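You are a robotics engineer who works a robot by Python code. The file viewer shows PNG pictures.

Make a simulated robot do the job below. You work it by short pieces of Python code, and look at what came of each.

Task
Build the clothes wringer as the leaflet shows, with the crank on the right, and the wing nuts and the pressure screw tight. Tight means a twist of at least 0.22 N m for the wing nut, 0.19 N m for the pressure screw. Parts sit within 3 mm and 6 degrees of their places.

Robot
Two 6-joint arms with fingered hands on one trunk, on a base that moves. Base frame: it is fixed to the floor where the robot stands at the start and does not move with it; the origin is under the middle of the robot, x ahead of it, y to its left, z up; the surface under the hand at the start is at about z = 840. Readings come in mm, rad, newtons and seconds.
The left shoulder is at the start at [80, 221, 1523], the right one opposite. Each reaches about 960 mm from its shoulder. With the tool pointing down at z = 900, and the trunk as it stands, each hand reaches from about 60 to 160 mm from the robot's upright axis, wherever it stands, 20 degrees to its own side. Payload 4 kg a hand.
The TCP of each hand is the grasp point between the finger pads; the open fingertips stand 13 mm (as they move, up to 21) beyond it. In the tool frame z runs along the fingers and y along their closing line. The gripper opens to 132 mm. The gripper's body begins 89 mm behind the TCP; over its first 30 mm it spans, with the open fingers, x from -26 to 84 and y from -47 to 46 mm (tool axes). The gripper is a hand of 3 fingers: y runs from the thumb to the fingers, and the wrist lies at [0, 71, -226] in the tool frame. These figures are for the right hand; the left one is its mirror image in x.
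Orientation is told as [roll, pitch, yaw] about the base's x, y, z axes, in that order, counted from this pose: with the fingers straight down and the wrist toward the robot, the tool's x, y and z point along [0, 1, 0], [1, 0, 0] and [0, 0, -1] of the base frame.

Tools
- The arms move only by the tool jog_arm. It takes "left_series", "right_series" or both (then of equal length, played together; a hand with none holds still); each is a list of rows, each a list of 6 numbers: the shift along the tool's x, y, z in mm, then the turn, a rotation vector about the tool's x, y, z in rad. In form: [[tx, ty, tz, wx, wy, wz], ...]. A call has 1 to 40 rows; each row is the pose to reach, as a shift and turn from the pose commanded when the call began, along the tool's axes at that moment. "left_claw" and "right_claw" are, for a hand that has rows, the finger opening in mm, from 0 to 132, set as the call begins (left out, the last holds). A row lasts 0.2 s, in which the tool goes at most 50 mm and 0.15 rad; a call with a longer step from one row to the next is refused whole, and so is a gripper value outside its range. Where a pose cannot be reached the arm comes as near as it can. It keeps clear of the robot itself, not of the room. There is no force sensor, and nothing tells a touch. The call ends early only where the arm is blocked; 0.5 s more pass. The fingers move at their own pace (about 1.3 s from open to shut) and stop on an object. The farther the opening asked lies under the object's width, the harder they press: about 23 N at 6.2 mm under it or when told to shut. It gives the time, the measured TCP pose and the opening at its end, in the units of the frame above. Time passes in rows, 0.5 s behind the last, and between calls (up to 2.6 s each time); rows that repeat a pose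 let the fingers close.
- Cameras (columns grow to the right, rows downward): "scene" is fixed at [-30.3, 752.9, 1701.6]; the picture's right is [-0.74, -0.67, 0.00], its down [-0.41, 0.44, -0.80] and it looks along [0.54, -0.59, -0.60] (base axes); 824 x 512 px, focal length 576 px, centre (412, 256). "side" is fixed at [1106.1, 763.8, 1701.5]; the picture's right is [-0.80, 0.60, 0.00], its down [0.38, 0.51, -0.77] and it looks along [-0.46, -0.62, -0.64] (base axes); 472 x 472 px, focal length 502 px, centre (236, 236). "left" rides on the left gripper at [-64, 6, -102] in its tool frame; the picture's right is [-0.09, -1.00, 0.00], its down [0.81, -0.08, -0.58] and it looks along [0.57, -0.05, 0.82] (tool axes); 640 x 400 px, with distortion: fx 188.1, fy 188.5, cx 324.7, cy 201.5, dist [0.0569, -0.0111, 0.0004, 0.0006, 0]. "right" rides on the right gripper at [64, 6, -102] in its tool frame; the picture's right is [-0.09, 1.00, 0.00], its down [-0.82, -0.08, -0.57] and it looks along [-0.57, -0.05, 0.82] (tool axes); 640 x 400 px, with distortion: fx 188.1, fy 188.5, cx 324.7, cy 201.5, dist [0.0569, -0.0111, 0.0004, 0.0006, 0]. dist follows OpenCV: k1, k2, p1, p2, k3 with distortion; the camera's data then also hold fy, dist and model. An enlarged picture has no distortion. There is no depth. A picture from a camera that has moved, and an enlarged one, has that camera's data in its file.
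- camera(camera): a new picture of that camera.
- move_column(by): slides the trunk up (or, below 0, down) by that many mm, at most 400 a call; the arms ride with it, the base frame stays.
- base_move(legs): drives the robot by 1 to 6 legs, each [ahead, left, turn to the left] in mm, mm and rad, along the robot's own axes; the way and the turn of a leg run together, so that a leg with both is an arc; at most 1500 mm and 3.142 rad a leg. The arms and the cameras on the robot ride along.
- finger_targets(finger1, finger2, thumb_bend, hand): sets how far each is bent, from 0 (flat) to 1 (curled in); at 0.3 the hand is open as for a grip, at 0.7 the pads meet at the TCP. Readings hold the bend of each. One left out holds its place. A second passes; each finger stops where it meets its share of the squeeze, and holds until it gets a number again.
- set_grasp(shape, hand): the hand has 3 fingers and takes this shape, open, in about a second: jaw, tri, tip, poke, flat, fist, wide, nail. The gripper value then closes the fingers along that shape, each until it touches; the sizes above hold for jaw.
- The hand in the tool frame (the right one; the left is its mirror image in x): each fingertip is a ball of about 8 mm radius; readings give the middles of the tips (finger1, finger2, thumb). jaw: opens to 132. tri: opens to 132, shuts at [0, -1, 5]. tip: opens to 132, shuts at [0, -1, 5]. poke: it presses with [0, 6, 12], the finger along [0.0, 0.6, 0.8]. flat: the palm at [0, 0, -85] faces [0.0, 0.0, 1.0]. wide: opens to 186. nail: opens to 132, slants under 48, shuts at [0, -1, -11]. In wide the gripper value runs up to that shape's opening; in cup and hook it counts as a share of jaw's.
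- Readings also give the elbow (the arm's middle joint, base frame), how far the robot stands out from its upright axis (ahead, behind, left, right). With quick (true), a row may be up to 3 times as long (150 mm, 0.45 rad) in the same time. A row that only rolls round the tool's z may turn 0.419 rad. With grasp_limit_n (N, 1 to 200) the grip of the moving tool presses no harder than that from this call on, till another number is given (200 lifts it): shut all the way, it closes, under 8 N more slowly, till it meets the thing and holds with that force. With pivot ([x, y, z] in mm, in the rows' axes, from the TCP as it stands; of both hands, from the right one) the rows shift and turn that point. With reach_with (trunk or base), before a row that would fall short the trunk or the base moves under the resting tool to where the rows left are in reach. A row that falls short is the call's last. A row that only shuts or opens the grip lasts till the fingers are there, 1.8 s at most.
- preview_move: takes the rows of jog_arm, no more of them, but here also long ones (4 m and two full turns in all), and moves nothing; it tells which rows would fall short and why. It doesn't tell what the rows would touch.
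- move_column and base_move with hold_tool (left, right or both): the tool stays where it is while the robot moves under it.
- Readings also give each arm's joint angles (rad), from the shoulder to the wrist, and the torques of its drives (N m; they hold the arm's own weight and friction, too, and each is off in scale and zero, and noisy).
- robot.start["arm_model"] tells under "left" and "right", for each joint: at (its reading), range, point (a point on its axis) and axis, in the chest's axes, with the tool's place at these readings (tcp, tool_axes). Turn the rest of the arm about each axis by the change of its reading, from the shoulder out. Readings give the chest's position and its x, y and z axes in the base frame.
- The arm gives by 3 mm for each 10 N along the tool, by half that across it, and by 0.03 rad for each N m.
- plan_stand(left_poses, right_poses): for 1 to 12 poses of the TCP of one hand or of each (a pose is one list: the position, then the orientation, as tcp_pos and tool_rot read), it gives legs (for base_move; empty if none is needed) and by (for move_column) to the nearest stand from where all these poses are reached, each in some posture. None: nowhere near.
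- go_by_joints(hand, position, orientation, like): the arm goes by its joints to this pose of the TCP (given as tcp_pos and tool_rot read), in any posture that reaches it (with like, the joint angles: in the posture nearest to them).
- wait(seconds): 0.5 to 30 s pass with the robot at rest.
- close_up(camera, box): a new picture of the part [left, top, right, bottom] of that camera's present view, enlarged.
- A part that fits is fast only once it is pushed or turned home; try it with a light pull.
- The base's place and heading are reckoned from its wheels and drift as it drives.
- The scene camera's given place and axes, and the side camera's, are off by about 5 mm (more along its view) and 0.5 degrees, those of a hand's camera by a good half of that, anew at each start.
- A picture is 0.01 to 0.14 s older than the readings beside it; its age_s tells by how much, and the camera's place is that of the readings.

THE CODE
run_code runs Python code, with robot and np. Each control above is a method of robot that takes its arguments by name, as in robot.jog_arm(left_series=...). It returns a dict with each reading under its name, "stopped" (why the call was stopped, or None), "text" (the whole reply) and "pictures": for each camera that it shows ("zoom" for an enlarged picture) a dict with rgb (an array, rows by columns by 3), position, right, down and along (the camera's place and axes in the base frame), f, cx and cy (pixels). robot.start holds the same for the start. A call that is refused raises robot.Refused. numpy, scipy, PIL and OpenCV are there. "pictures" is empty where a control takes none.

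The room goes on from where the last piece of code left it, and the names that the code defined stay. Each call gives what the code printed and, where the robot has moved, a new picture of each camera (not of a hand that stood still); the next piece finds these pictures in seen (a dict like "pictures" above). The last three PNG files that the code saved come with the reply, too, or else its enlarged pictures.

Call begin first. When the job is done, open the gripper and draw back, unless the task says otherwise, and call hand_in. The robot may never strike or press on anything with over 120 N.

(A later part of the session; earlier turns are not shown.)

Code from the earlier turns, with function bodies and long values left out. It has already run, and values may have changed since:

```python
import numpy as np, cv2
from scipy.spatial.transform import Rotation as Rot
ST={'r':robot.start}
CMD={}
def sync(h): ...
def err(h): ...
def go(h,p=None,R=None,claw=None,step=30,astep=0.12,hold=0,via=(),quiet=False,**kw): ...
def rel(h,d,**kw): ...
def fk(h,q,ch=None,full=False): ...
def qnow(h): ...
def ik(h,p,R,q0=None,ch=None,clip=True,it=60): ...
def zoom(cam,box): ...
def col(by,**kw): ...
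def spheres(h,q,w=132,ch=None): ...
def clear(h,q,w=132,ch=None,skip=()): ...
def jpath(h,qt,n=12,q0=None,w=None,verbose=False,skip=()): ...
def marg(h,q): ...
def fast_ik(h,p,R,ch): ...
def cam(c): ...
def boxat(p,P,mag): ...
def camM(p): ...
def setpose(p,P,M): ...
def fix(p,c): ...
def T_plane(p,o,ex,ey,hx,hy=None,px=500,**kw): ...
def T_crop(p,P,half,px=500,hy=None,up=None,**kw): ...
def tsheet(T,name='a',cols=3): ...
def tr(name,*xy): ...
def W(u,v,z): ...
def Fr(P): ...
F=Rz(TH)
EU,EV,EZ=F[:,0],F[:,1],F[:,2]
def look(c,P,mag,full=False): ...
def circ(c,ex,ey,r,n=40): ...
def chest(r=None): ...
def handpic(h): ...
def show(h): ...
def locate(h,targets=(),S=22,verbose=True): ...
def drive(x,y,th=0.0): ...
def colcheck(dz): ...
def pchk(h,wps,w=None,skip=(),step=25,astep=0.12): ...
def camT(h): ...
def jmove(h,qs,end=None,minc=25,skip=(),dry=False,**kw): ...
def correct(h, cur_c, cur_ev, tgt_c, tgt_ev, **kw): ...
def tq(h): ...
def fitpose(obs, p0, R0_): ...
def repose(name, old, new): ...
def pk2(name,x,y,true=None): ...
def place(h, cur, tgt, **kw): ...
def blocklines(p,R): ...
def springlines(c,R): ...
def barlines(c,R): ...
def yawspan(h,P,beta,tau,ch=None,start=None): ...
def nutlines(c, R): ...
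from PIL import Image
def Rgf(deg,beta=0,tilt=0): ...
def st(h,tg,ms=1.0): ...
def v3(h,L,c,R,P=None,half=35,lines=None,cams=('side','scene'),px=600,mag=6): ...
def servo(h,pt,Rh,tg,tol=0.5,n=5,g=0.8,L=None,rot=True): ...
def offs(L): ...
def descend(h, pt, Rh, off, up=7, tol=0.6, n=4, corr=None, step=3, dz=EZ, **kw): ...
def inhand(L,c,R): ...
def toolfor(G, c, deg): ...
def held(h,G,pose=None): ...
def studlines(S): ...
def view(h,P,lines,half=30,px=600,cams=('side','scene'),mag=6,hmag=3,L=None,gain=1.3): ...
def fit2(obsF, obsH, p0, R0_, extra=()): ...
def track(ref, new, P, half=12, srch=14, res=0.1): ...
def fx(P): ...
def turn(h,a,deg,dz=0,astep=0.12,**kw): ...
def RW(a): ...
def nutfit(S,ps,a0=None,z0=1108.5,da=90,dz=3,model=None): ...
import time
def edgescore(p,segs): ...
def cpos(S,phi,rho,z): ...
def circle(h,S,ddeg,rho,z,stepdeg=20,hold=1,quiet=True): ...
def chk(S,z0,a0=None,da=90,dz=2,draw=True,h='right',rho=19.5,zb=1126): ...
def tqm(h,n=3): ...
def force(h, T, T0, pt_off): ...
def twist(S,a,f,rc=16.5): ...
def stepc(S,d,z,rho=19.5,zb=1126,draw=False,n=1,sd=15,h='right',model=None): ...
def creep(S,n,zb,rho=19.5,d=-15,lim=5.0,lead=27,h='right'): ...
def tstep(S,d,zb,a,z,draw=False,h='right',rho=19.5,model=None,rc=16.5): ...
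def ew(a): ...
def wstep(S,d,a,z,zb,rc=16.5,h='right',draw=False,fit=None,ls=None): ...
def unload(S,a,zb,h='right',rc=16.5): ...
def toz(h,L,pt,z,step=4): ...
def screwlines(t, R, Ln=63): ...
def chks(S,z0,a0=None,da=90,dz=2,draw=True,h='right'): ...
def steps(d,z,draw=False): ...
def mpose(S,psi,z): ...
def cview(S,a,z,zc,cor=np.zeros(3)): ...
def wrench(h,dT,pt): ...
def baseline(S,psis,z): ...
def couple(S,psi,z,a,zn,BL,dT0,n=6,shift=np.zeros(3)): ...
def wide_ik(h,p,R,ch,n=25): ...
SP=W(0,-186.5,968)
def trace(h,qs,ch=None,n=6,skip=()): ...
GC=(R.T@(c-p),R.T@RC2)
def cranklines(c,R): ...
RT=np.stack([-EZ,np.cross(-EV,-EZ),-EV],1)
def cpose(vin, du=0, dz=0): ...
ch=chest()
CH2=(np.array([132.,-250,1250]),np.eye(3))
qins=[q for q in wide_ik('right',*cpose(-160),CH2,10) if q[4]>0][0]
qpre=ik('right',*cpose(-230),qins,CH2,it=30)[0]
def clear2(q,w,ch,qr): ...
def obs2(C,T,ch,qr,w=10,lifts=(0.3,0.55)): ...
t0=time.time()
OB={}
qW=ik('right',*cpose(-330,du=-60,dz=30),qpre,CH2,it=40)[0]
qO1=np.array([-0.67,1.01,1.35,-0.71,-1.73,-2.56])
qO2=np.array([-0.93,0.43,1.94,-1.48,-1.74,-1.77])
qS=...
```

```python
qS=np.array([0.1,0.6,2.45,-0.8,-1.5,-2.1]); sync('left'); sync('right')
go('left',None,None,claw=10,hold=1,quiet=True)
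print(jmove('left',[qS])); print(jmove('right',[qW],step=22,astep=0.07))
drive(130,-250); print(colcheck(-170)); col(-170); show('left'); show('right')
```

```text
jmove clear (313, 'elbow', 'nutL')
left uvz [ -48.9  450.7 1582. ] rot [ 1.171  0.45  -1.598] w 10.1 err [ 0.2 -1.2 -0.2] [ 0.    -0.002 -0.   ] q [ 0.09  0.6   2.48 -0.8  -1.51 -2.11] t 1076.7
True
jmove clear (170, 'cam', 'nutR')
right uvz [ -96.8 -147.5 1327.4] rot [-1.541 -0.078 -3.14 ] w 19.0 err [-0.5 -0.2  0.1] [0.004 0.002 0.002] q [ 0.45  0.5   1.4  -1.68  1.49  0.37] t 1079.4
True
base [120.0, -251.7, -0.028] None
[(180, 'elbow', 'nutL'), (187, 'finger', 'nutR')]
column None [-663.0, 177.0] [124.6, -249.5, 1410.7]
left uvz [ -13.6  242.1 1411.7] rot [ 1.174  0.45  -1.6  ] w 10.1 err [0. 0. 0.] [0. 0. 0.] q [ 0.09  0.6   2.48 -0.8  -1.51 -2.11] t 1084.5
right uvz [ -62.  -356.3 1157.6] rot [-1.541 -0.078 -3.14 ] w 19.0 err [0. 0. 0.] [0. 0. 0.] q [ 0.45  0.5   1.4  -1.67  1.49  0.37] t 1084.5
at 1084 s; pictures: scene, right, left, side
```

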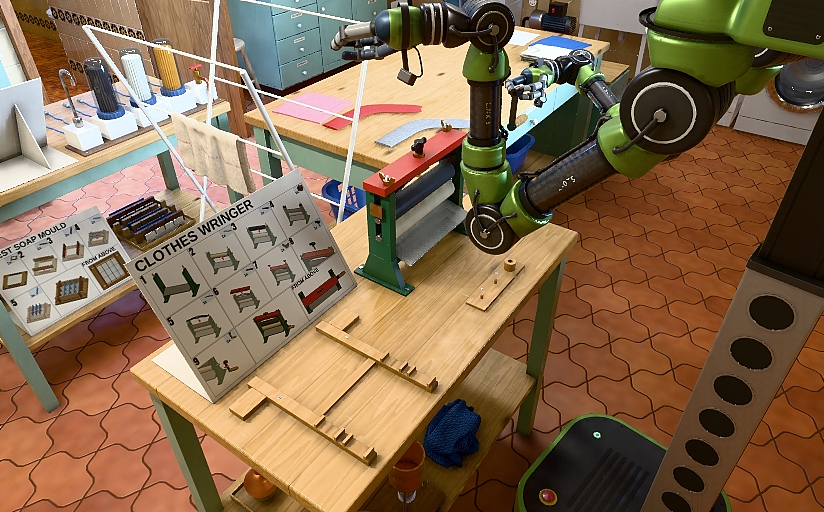

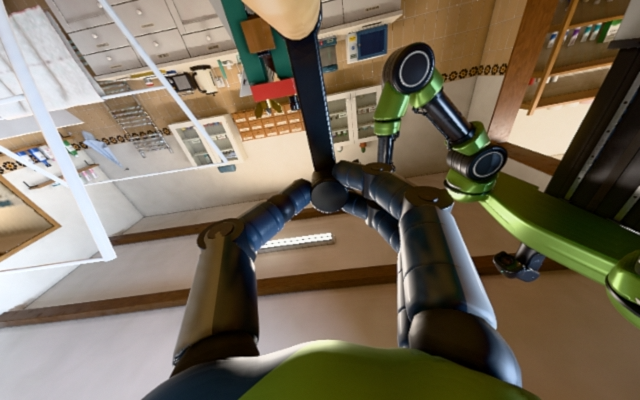

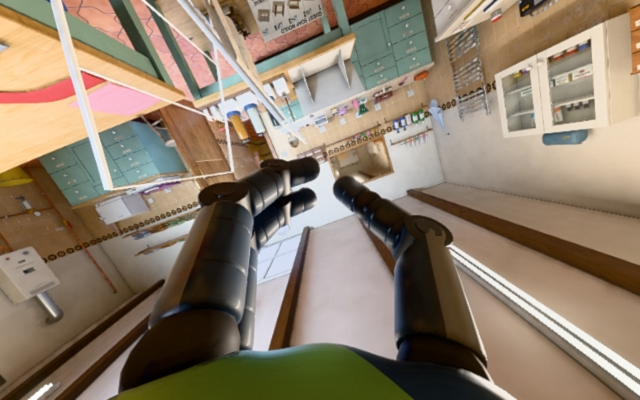

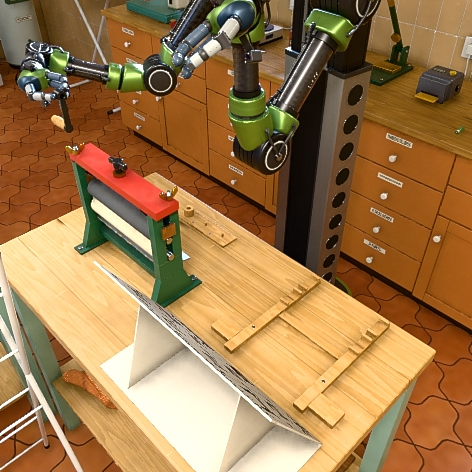

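```python
z1=zoom('scene',(185,335,275,405)); z2=zoom('scene',(235,255,355,345))
Image.fromarray(np.concatenate([z1['rgb'],z2['rgb']],1)).save('leaf.png')
c,RC2=held('right',GC); P=c+RC2[:,0]*40; print(Fr(c))
ps=[look('side',P,5),look('scene',P,5)]
tsheet([T_crop(p,P,75,px=800,lines=cranklines(c,RC2),gain=1.8) for p in ps],'a',2)
```

```text
[ -62.747 -362.092 1156.643]
at 1084 s; pictures: leaf.png, a.png
```

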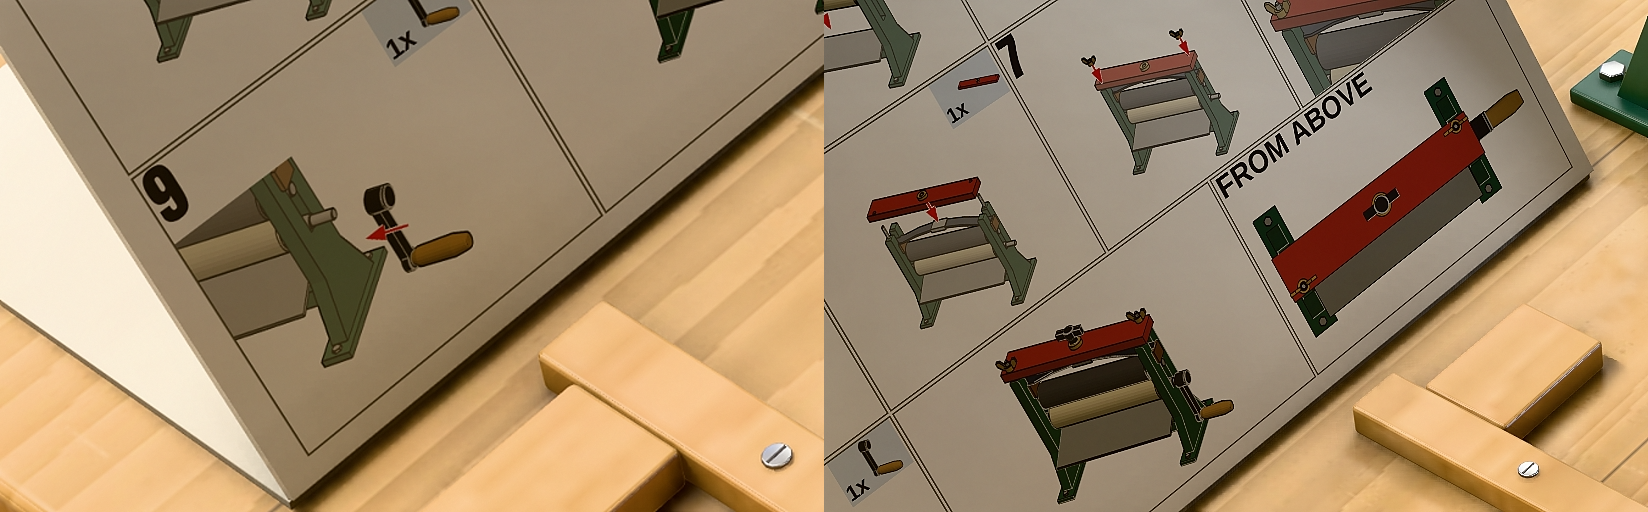

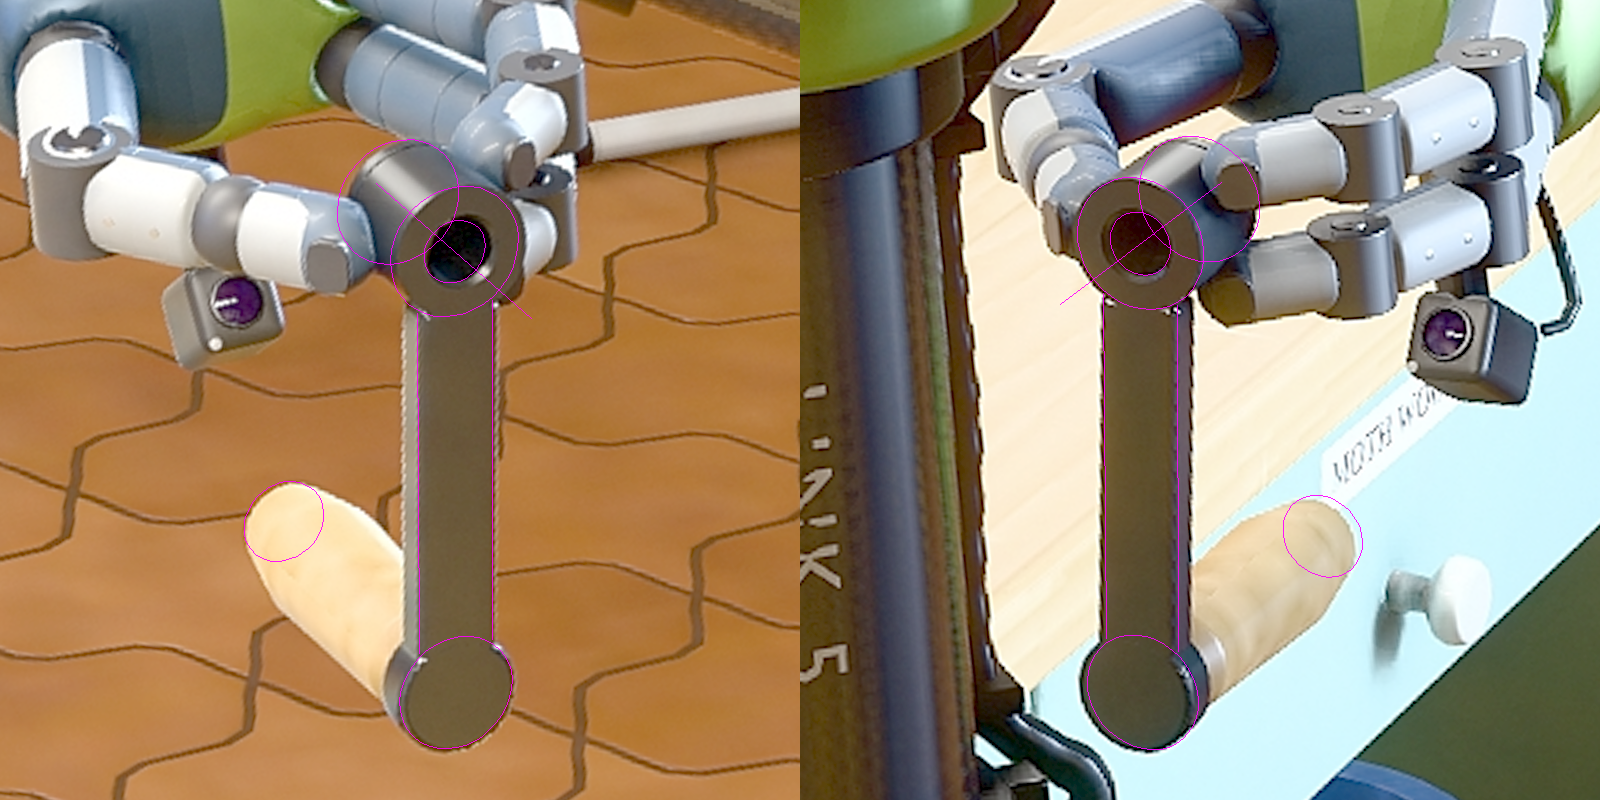

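```python
print(colcheck(-160)); col(-160)
via=np.array([-0.65,0.9,2.0,-1.0,-1.7,-2.2]); qO2=np.array([-0.93,0.45,1.94,-1.48,-1.74,-1.77])
print(jmove('left',[via]))
ok,cl=pchk('right',[cpose(-300),cpose(-225)],w=20)
show('left'); show('right')
```

```text
[(56, 'elbow', 'table'), (112, 'elbow', 'table')]
column None [-503.0, 337.0] [124.0, -251.0, 1253.6]
jmove clear (63, 'elbow', 'table')
left uvz [ -24.1 -159.4 1252.2] rot [ 0.773  0.401 -2.306] w 10.1 err [ 0.2  1.2 -1. ] [ 0.003  0.003 -0.003] q [-0.66  0.9   2.02 -1.01 -1.71 -2.22] t 1090.7
True
pchk right ik 0.0 margin 0.55 clear (45, 'finger', 'spigot') q [ 0.21  0.52  1.27 -1.73  1.26  0.29]
left uvz [ -24.1 -159.4 1252.2] rot [ 0.773  0.401 -2.306] w 10.1 err [ 0.2  1.2 -1. ] [ 0.003  0.003 -0.003] q [-0.66  0.9   2.02 -1.01 -1.71 -2.22] t 1090.7
right uvz [ -62.9 -356.5  995.3] rot [-1.541 -0.078 -3.14 ] w 19.0 err [-1.9 -1.  -2.3] [0. 0. 0.] q [ 0.45  0.5   1.39 -1.67  1.49  0.36] t 1090.7
at 1091 s; pictures: scene, right, left, side
```

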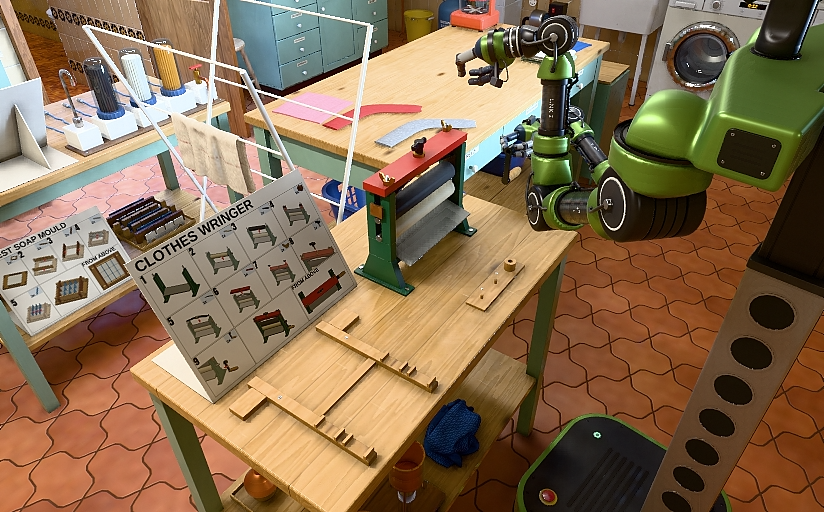

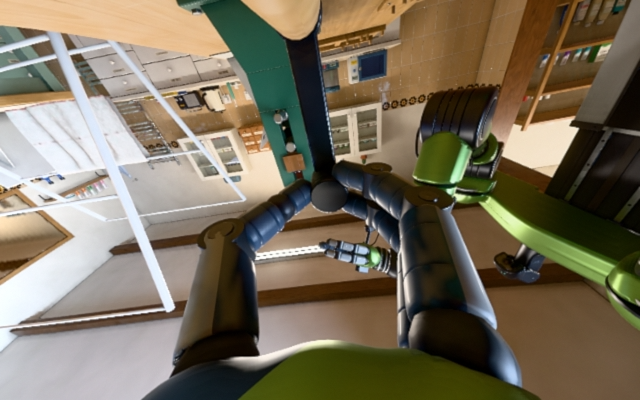

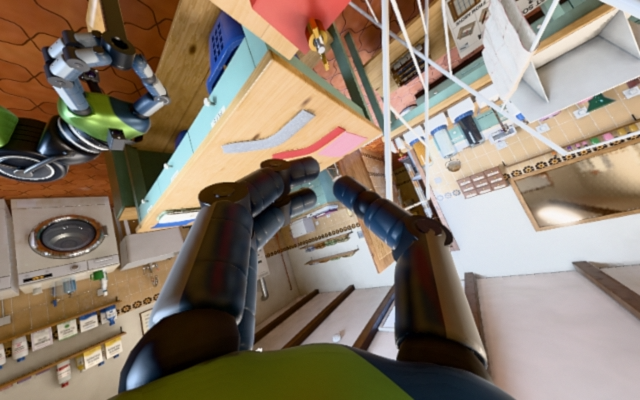

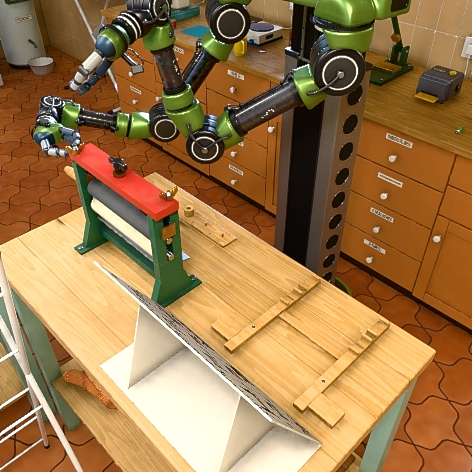

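```python
sync('right'); go('right',*cpose(-260),via=[cpose(-300)],step=15,quiet=True); go('right',*cpose(-212),step=8,hold=1)
qO1=np.array([-0.69,1.01,1.38,-0.71,-1.73,-2.56]); print(jmove('left',[qO1]))
L=locate('left',[(W(0,-200,968),3)]); show('right')
c,RC2=held('right',GC); spig=[circ(W(0,v,968),EU,EZ,5.85) for v in(-157.5,-186.5)]+[[W(0,-150,968),W(0,-260,968)]]
pl=L['pics'][1] if L else look('left',W(0,-200,968),3)
print(Fr(pl['position']))
tsheet([T_crop(pl,W(0,-200,968),50,px=900,lines=cranklines(c,RC2)+spig,gain=1.6,up=EU)],'a',1)
```

```text
right uvz [   0.9 -232.7  970.5] rot [-1.537 -0.077 -3.138] w 18.2 err [ 0.2 -0.6  1.6] [ 0.001  0.004 -0.002] q [ 0.2   0.49  1.32 -1.74  1.24  0.32] t 1094.7
jmove clear (60, 'finger', 'nutR')
left uvz [ -16.  -263.  1101.2] rot [-0.026  0.199 -3.021] w 10.1 err [ 0.6  1.2 -1.2] [ 0.003 -0.003 -0.001] q [-0.7   1.    1.4  -0.72 -1.74 -2.57] t 1096.8
True
pnp n 158 med 0.04 sd [0.18 0.31 0.05 0.25 0.13 0.05]
left true-believed TCP [0.49 0.96 0.38] rot [-0.001 -0.     0.002]
right uvz [   0.9 -232.7  970.5] rot [-1.535 -0.075 -3.139] w 18.2 err [ 0.2 -0.6  1.6] [-0.001  0.002 -0.002] q [ 0.19  0.49  1.32 -1.74  1.24  0.32] t 1097.4
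[ -49.501 -205.362 1202.58 ]
at 1097 s; pictures: scene, right, left, side, a.png
```

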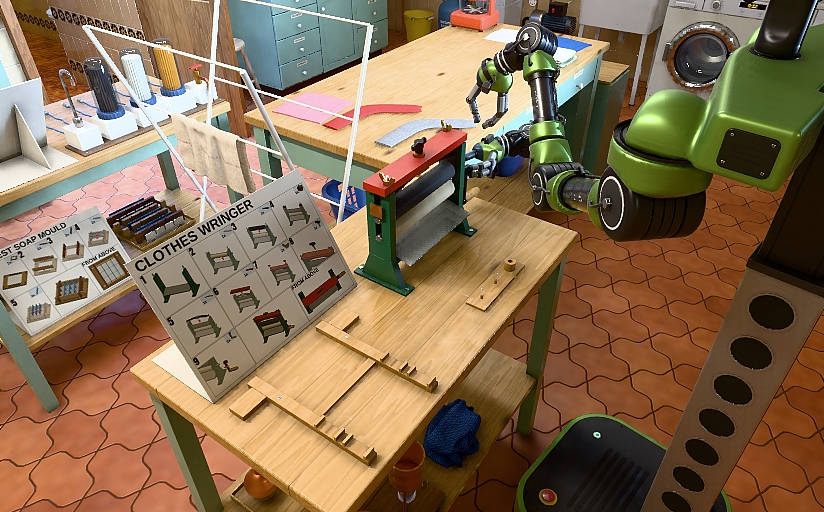

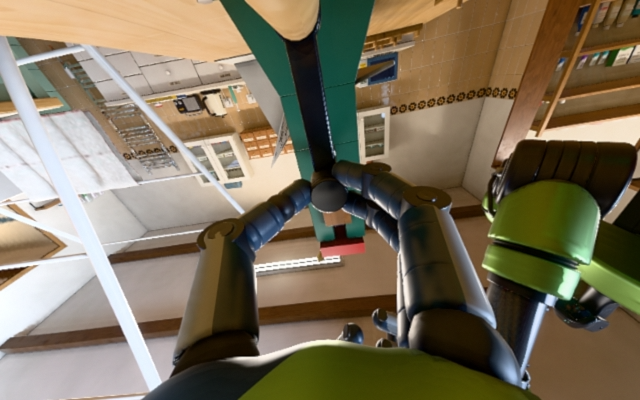

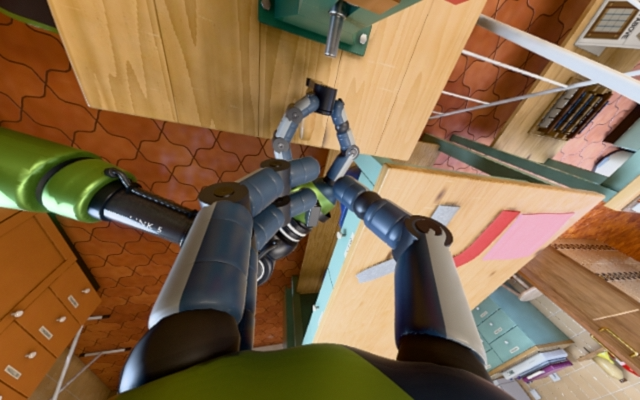

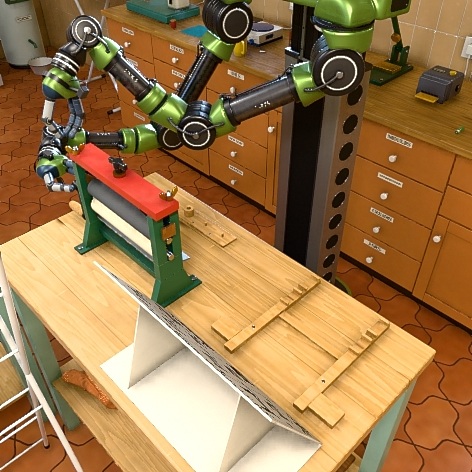

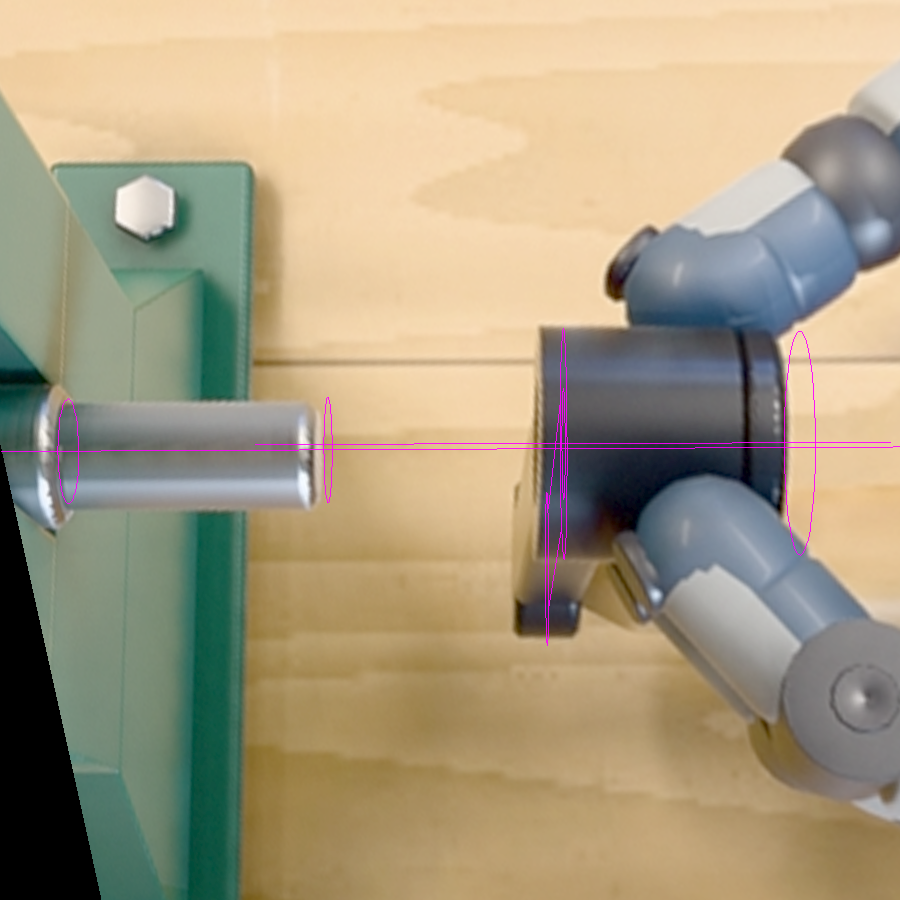

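```python
pTop=pl; setodo_keep=None
mid=np.array([-0.82,0.72,1.80,-1.15,-1.74,-2.15]); qO2=np.array([-0.95,0.45,1.96,-1.48,-1.74,-1.77])
if jmove('left',[mid,qO2],minc=35):
    L2=locate('left',[(W(0,-200,968),3)]); show('right')
    pSide=L2['pics'][1] if L2 else look('left',W(0,-200,968),3); print(Fr(pSide['position']))
    c,RC2=held('right',GC)
    tsheet([T_crop(pTop,W(0,-200,968),45,px=800,lines=spig,gain=1.6,up=EU),T_crop(pSide,W(0,-200,968),45,px=800,lines=spig,gain=1.6)],'a',2)
```

```text
jmove clear (46, 'finger', 'bar')
left uvz [-120.8 -188.  1047.4] rot [ 0.721  0.517 -2.072] w 10.8 err [ 1.1  0.5 -1.3] [ 0.002  0.001 -0.   ] q [-0.96  0.45  1.96 -1.49 -1.74 -1.77] t 1099.6
pnp n 59 med 0.07 sd [0.09 0.37 0.36 0.26 0.21 0.19]
left true-believed TCP [-0.47  1.   -0.27] rot [-0.001 -0.     0.002]
right uvz [   0.9 -232.7  970.5] rot [-1.535 -0.075 -3.139] w 18.2 err [ 0.2 -0.6  1.6] [-0.001  0.002 -0.002] q [ 0.19  0.49  1.32 -1.74  1.24  0.31] t 1100.2
[-233.165 -152.603 1074.049]
at 1100 s; pictures: scene, left, side, a.png
```

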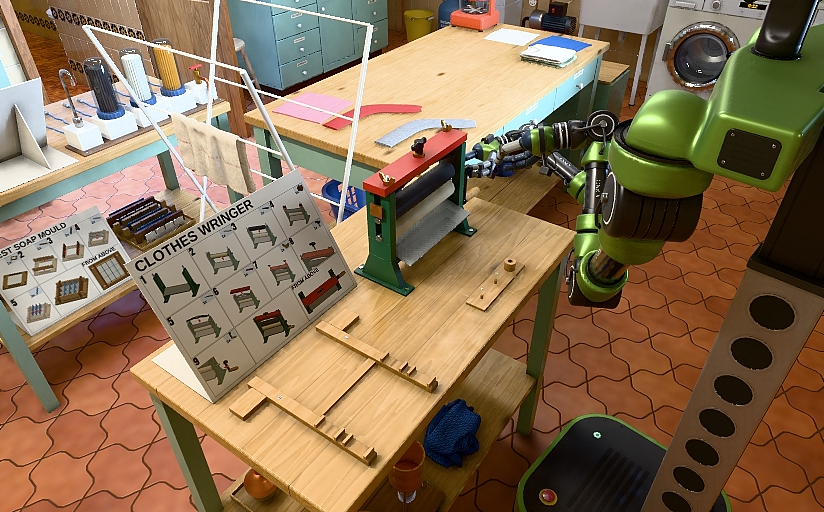

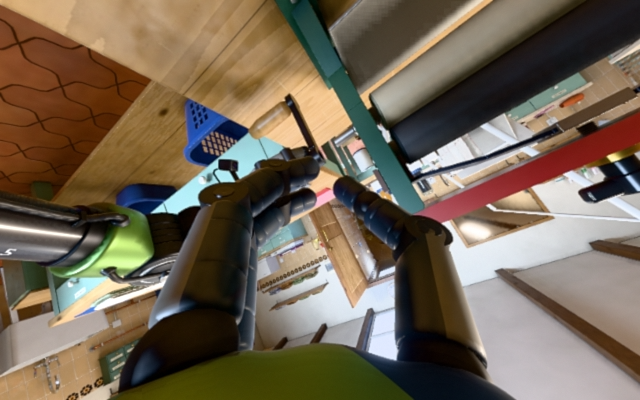

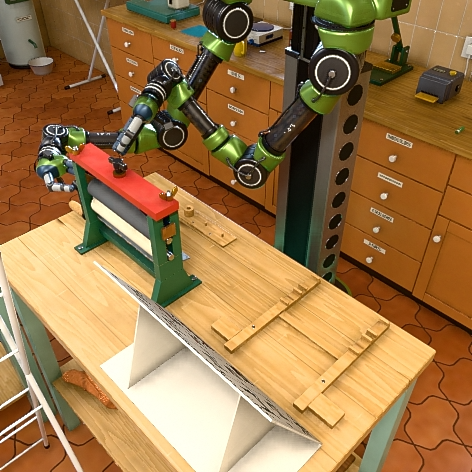

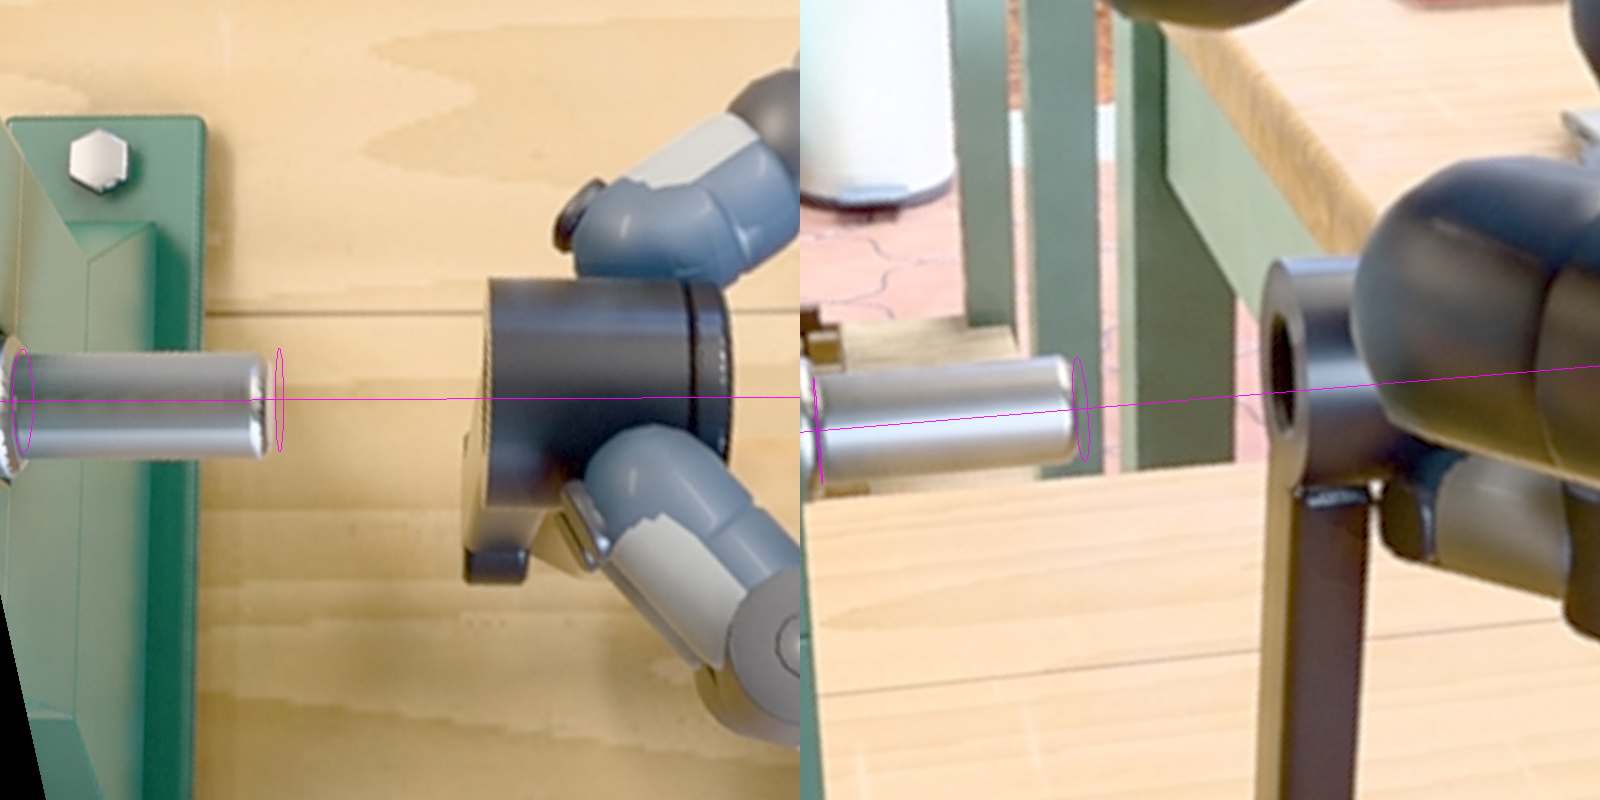

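```python
bo,e1=tr('a',(486,392),(1283,373)); se,e2=tr('a',(264,406),(1072,409)); print('bore',Fr(bo),e1,'spigot end',Fr(se),e2)
go('left',None,None,claw=70,hold=2); print(clear('left',qnow('left'),70))
L2=locate('left',[(W(0,-215,930),2.2)]); pSide=L2['pics'][1]
Rm=held('right',GC)[1]; c=bo+Rm[:,2]*25.9
tsheet([T_crop(L['pics'][1],W(0,-225,930),70,px=850,lines=spig+cranklines(c,Rm),gain=1.6,up=EU),T_crop(pSide,W(0,-225,925),75,px=850,lines=spig+cranklines(c,Rm),gain=1.6)],'a',2); print((F.T@Rm).round(3))
```

```text
bore [   0.373 -209.64   970.322] [0.0, 0.0] spigot end [  -0.815 -185.039  968.63 ] [0.3, 0.3]
left uvz [-121.  -187.7 1047.6] rot [ 0.719  0.517 -2.073] w 69.5 err [ 0.9  0.8 -1.1] [ 0.003  0.002 -0.   ] q [-0.96  0.45  1.96 -1.49 -1.74 -1.78] t 1101.5
(63, 'finger', 'upR')
pnp n 63 med 0.06 sd [0.09 0.35 0.33 0.24 0.19 0.18]
left true-believed TCP [-0.48  1.08 -0.25] rot [-0.001  0.     0.002]
[[-0.002  1.    -0.002]
 [-0.001 -0.002 -1.   ]
 [-1.    -0.002  0.001]]
at 1102 s; pictures: scene, left, side, a.png
```

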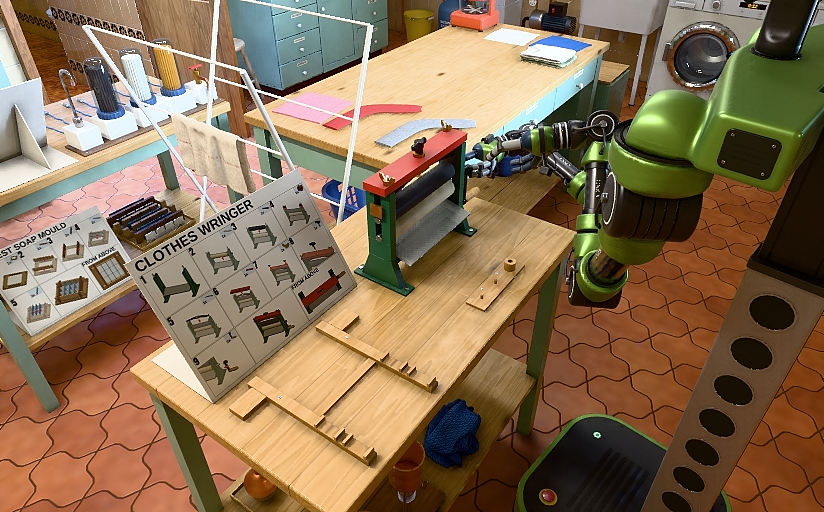

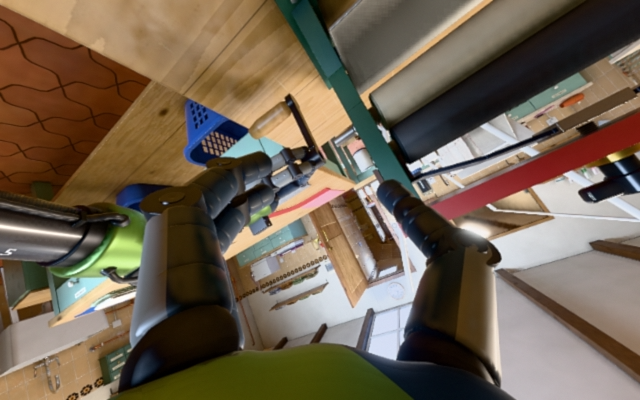

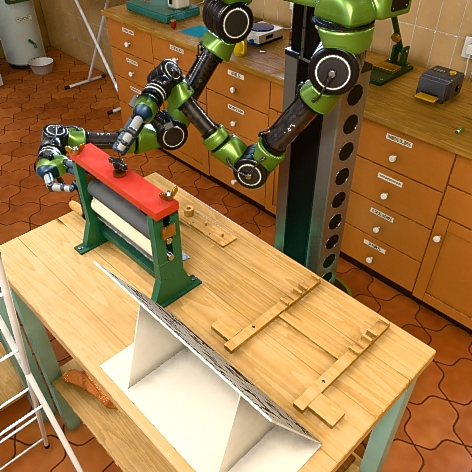

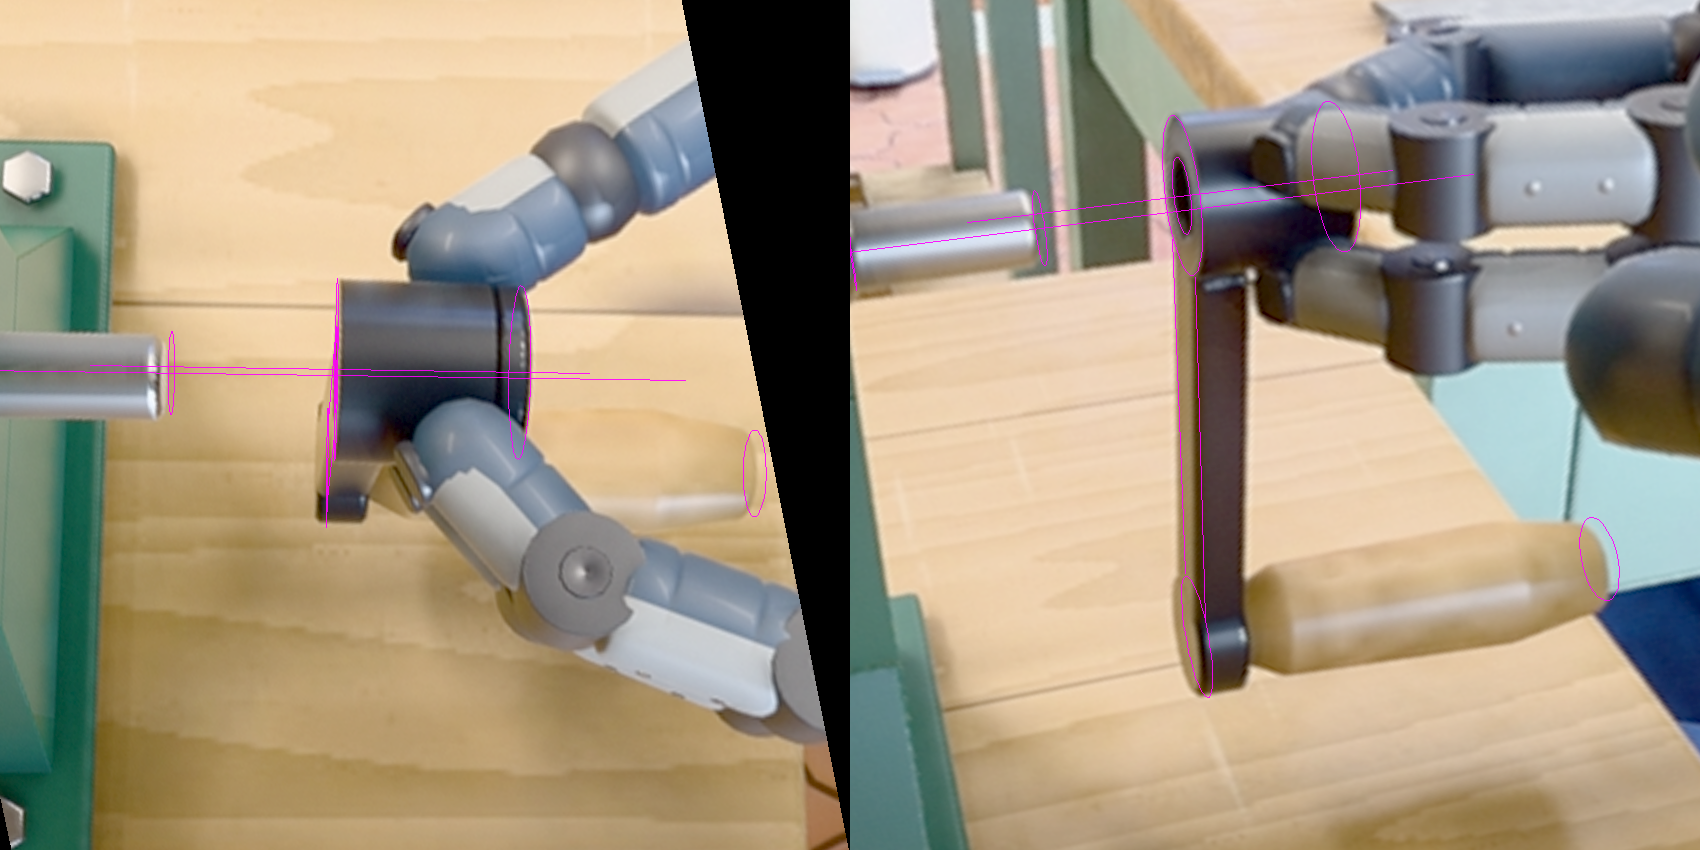

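```python
SE=W(-0.8,-185.0,968.5); ax=F@np.array([0.010,-1,-0.015])
tg=SE-EV*6; tg=tg+0.2*((bo-SE)-EV*((bo-SE)@EV))
correct('right',bo,ax,tg,-EV,step=4,hold=1)
spig=[circ(SE+EV*k,EU,EZ,5.85) for k in(0,28)]+[[SE+EV*35,SE-EV*70]]
L2=locate('left',[(SE-EV*5,4)]); pSide=L2['pics'][1]
go('left',None,None,claw=10,hold=1,quiet=True)
if jmove('left',[mid,qO1],minc=35):
    L=locate('left',[(SE-EV*5,4)]); pTop=L['pics'][1]; show('right')
    tsheet([T_crop(pTop,SE-EV*5,30,px=800,lines=spig,gain=1.6,up=EU),T_crop(pSide,SE-EV*5,30,px=800,lines=spig,gain=1.6)],'a',2)
```

```text
shift [-0.9 18.6 -1.5] turn [-0.015  0.    -0.01 ]
right uvz [   1.4 -212.9  968. ] rot [-1.519 -0.075  3.137] w 18.3 err [1.8 0.5 0.2] [-0.002  0.002  0.002] q [ 0.16  0.47  1.36 -1.77  1.21  0.34] t 1103.6
pnp n 52 med 0.07 sd [0.1  0.39 0.41 0.26 0.24 0.23]
left true-believed TCP [-0.63  1.09 -0.72] rot [-0.001 -0.002  0.002]
jmove clear (47, 'finger', 'bar')
left uvz [ -17.2 -265.7 1101.1] rot [-0.024  0.197 -3.021] w 9.4 err [ 0.4 -1.1 -0.8] [ 0.001 -0.001 -0.002] q [-0.7   1.01  1.39 -0.72 -1.74 -2.56] t 1108.7
pnp n 133 med 0.05 sd [0.21 0.4  0.05 0.33 0.15 0.06]
left true-believed TCP [0.62 1.13 0.51] rot [0.    0.001 0.001]
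right uvz [   1.6 -212.8  968.1] rot [-1.519 -0.075  3.137] w 18.3 err [2.  0.6 0.3] [-0.002  0.002  0.002] q [ 0.16  0.47  1.36 -1.77  1.21  0.34] t 1109.3
at 1109 s; pictures: scene, right, left, side, a.png
```

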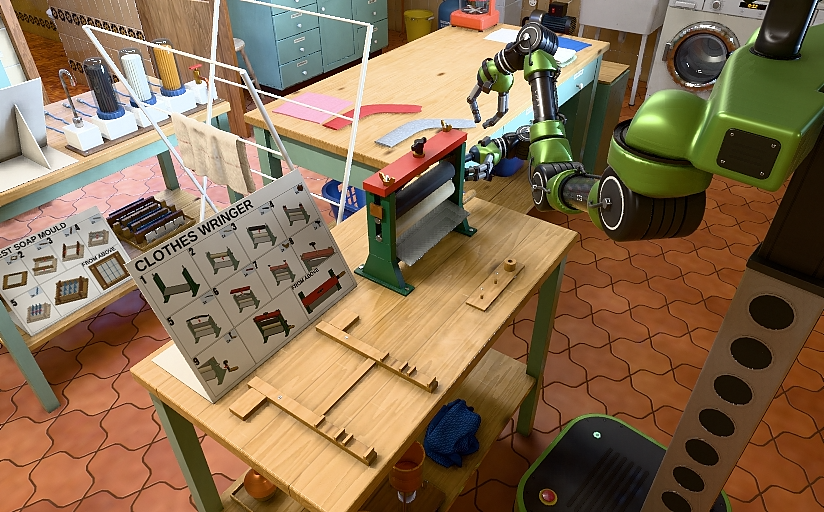

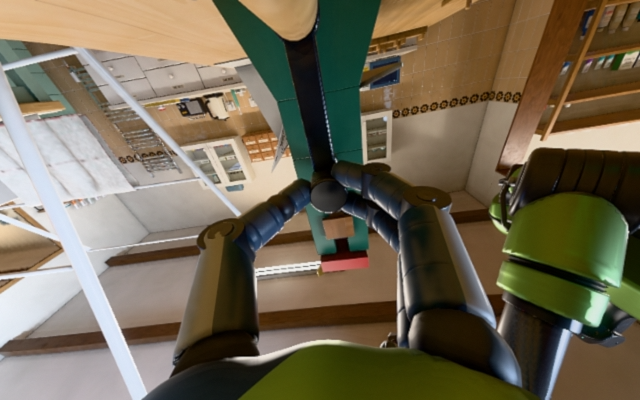

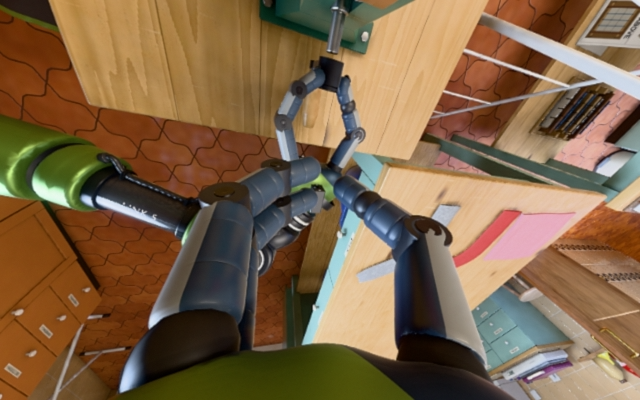

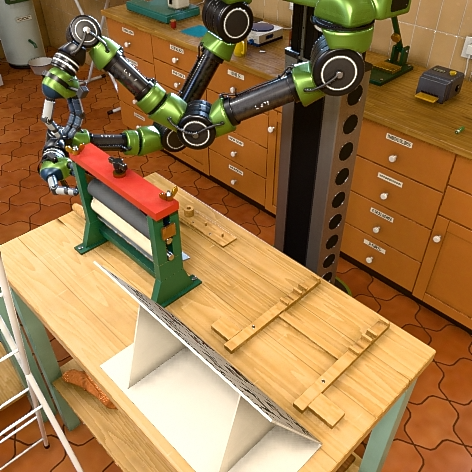

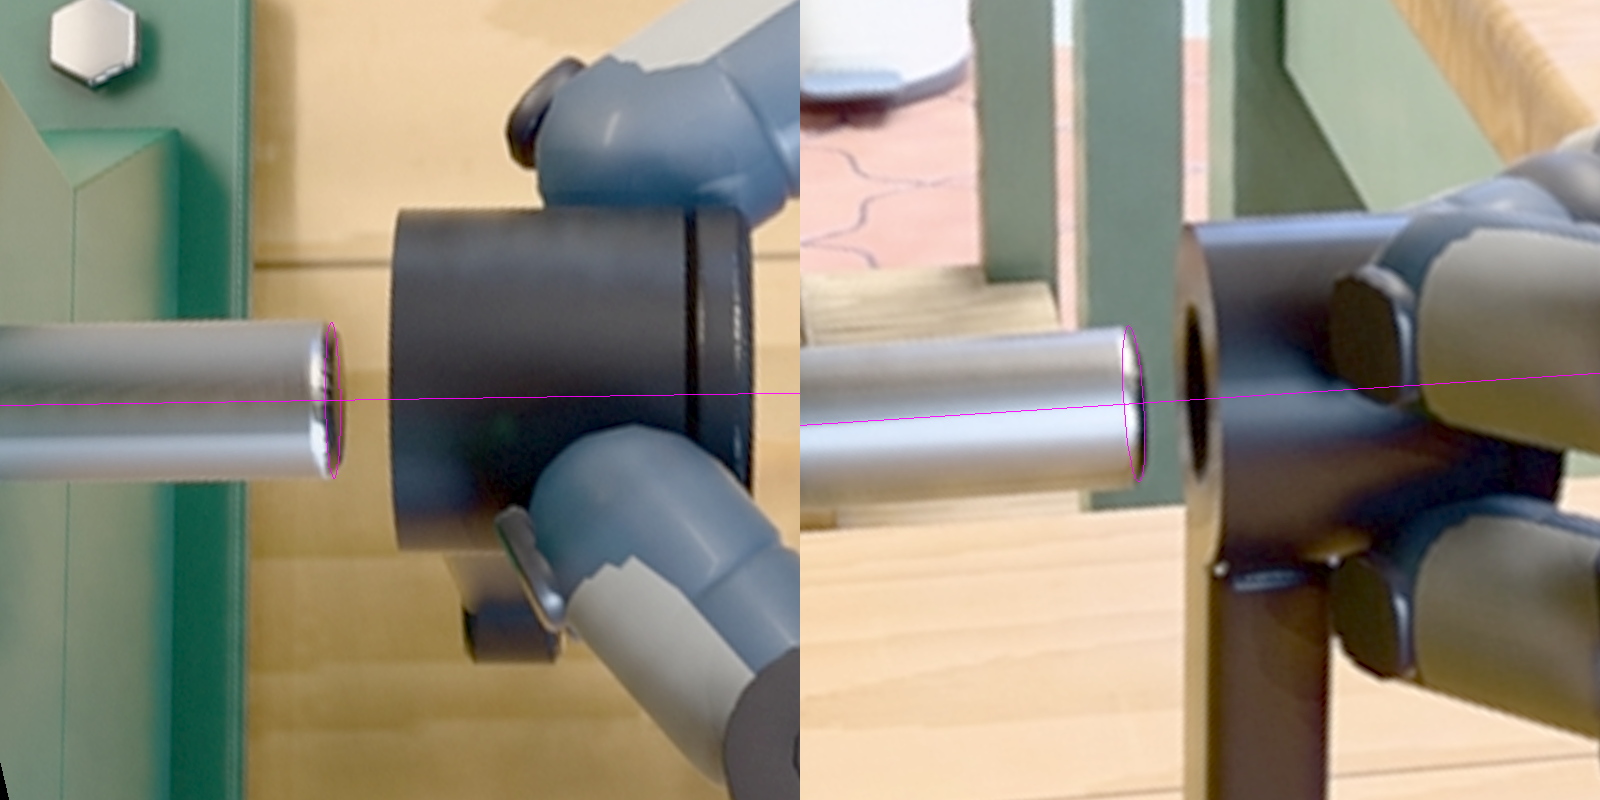

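```python
def topview(draw=True):
    z_=zoom('left',boxat(handpic('left'),SE+EV*5,4)); q=fix(z_,'left')
    # the left hand has not moved: keep its located pose
    dR=camM(L['pics'][0])@camM(LREF).T; q=setpose(q,L['pics'][0]['position']+dR@(q['position']-LREF['position']),dR@camM(q))
    t=T_plane(q,SE+EV*3,-EV,np.cross(q['position']-SE,-EV)/np.linalg.norm(np.cross(q['position']-SE,-EV)),36,px=900,grid=None,lines=spig,gain=1.6)
    if draw: tsheet([t],'a',1)
    return t
LREF=fix(cam('left'),'left')
T0=tqm('right',4)
rel('right',-EU*1.1+EV*2.5,hold=1); t=topview(); print(F.T@force('right',tq('right'),T0,np.zeros(3))[0])
```

```text
right uvz [   0.8 -209.6  968.4] rot [-1.519 -0.075  3.137] w 18.3 err [2.4 1.3 0.6] [-0.002  0.002  0.002] q [ 0.16  0.46  1.37 -1.77  1.21  0.34] t 1111.4
[0.88  0.803 0.127]
at 1111 s; pictures: scene, side, a.png
```

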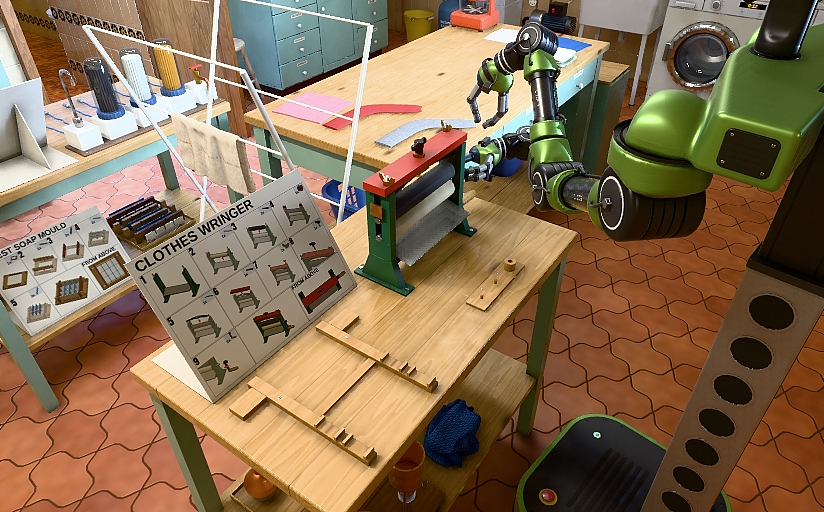

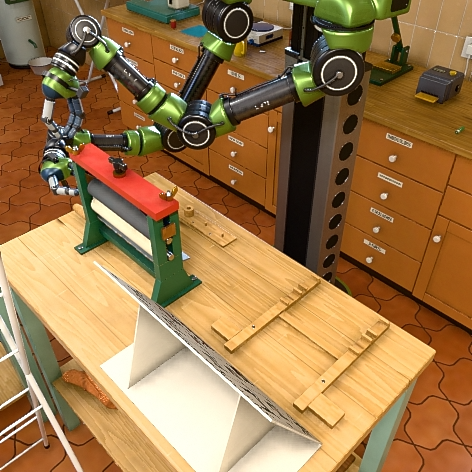

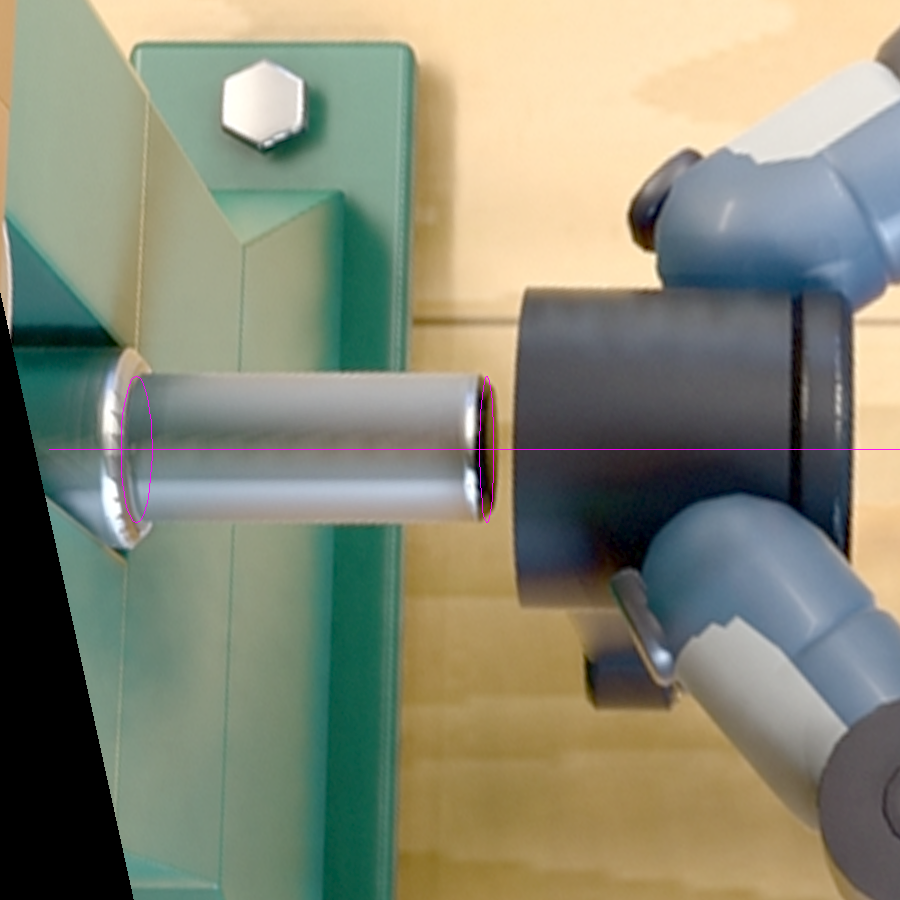

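```python
T0=tqm('right',4); v0=Fr(CMD['right'][0])[1]
for i in range(8):
    rel('right',EV*2,hold=1,quiet=True); f=F.T@force('right',tqm('right',2),T0,np.zeros(3))[0]; print((Fr(CMD['right'][0])[1]-v0).round(1),'F',f.round(1),'err',(F.T@err('right')[0]).round(1),ST['r']['right_width'])
    if np.linalg.norm(f)>8: break
t=topview()
```

```text
2.0 F [ 0.2 -0.3 -0.1] err [1.1 1.1 0.7] 18.3
4.0 F [-0.2  0.5 -0.2] err [ 1.3  0.1 -0.3] 18.3
6.0 F [-0.   0.3 -0.2] err [1.1 1.1 0.8] 18.3
8.0 F [-1.2  1.   0.7] err [ 1.3 -0.8  1.2] 18.3
10.0 F [-0.1  0.7 -0.5] err [1.5 0.6 1.5] 18.3
12.0 F [-1.8  1.7  1.6] err [-0.1 -0.9  1.6] 18.4
14.0 F [-2.3  1.9  0.5] err [ 1.  -0.3  1.3] 18.4
16.0 F [-2.5  1.3 -0.8] err [ 1.5 -0.8  0.5] 18.4
at 1122 s; pictures: scene, right, side, a.png
```

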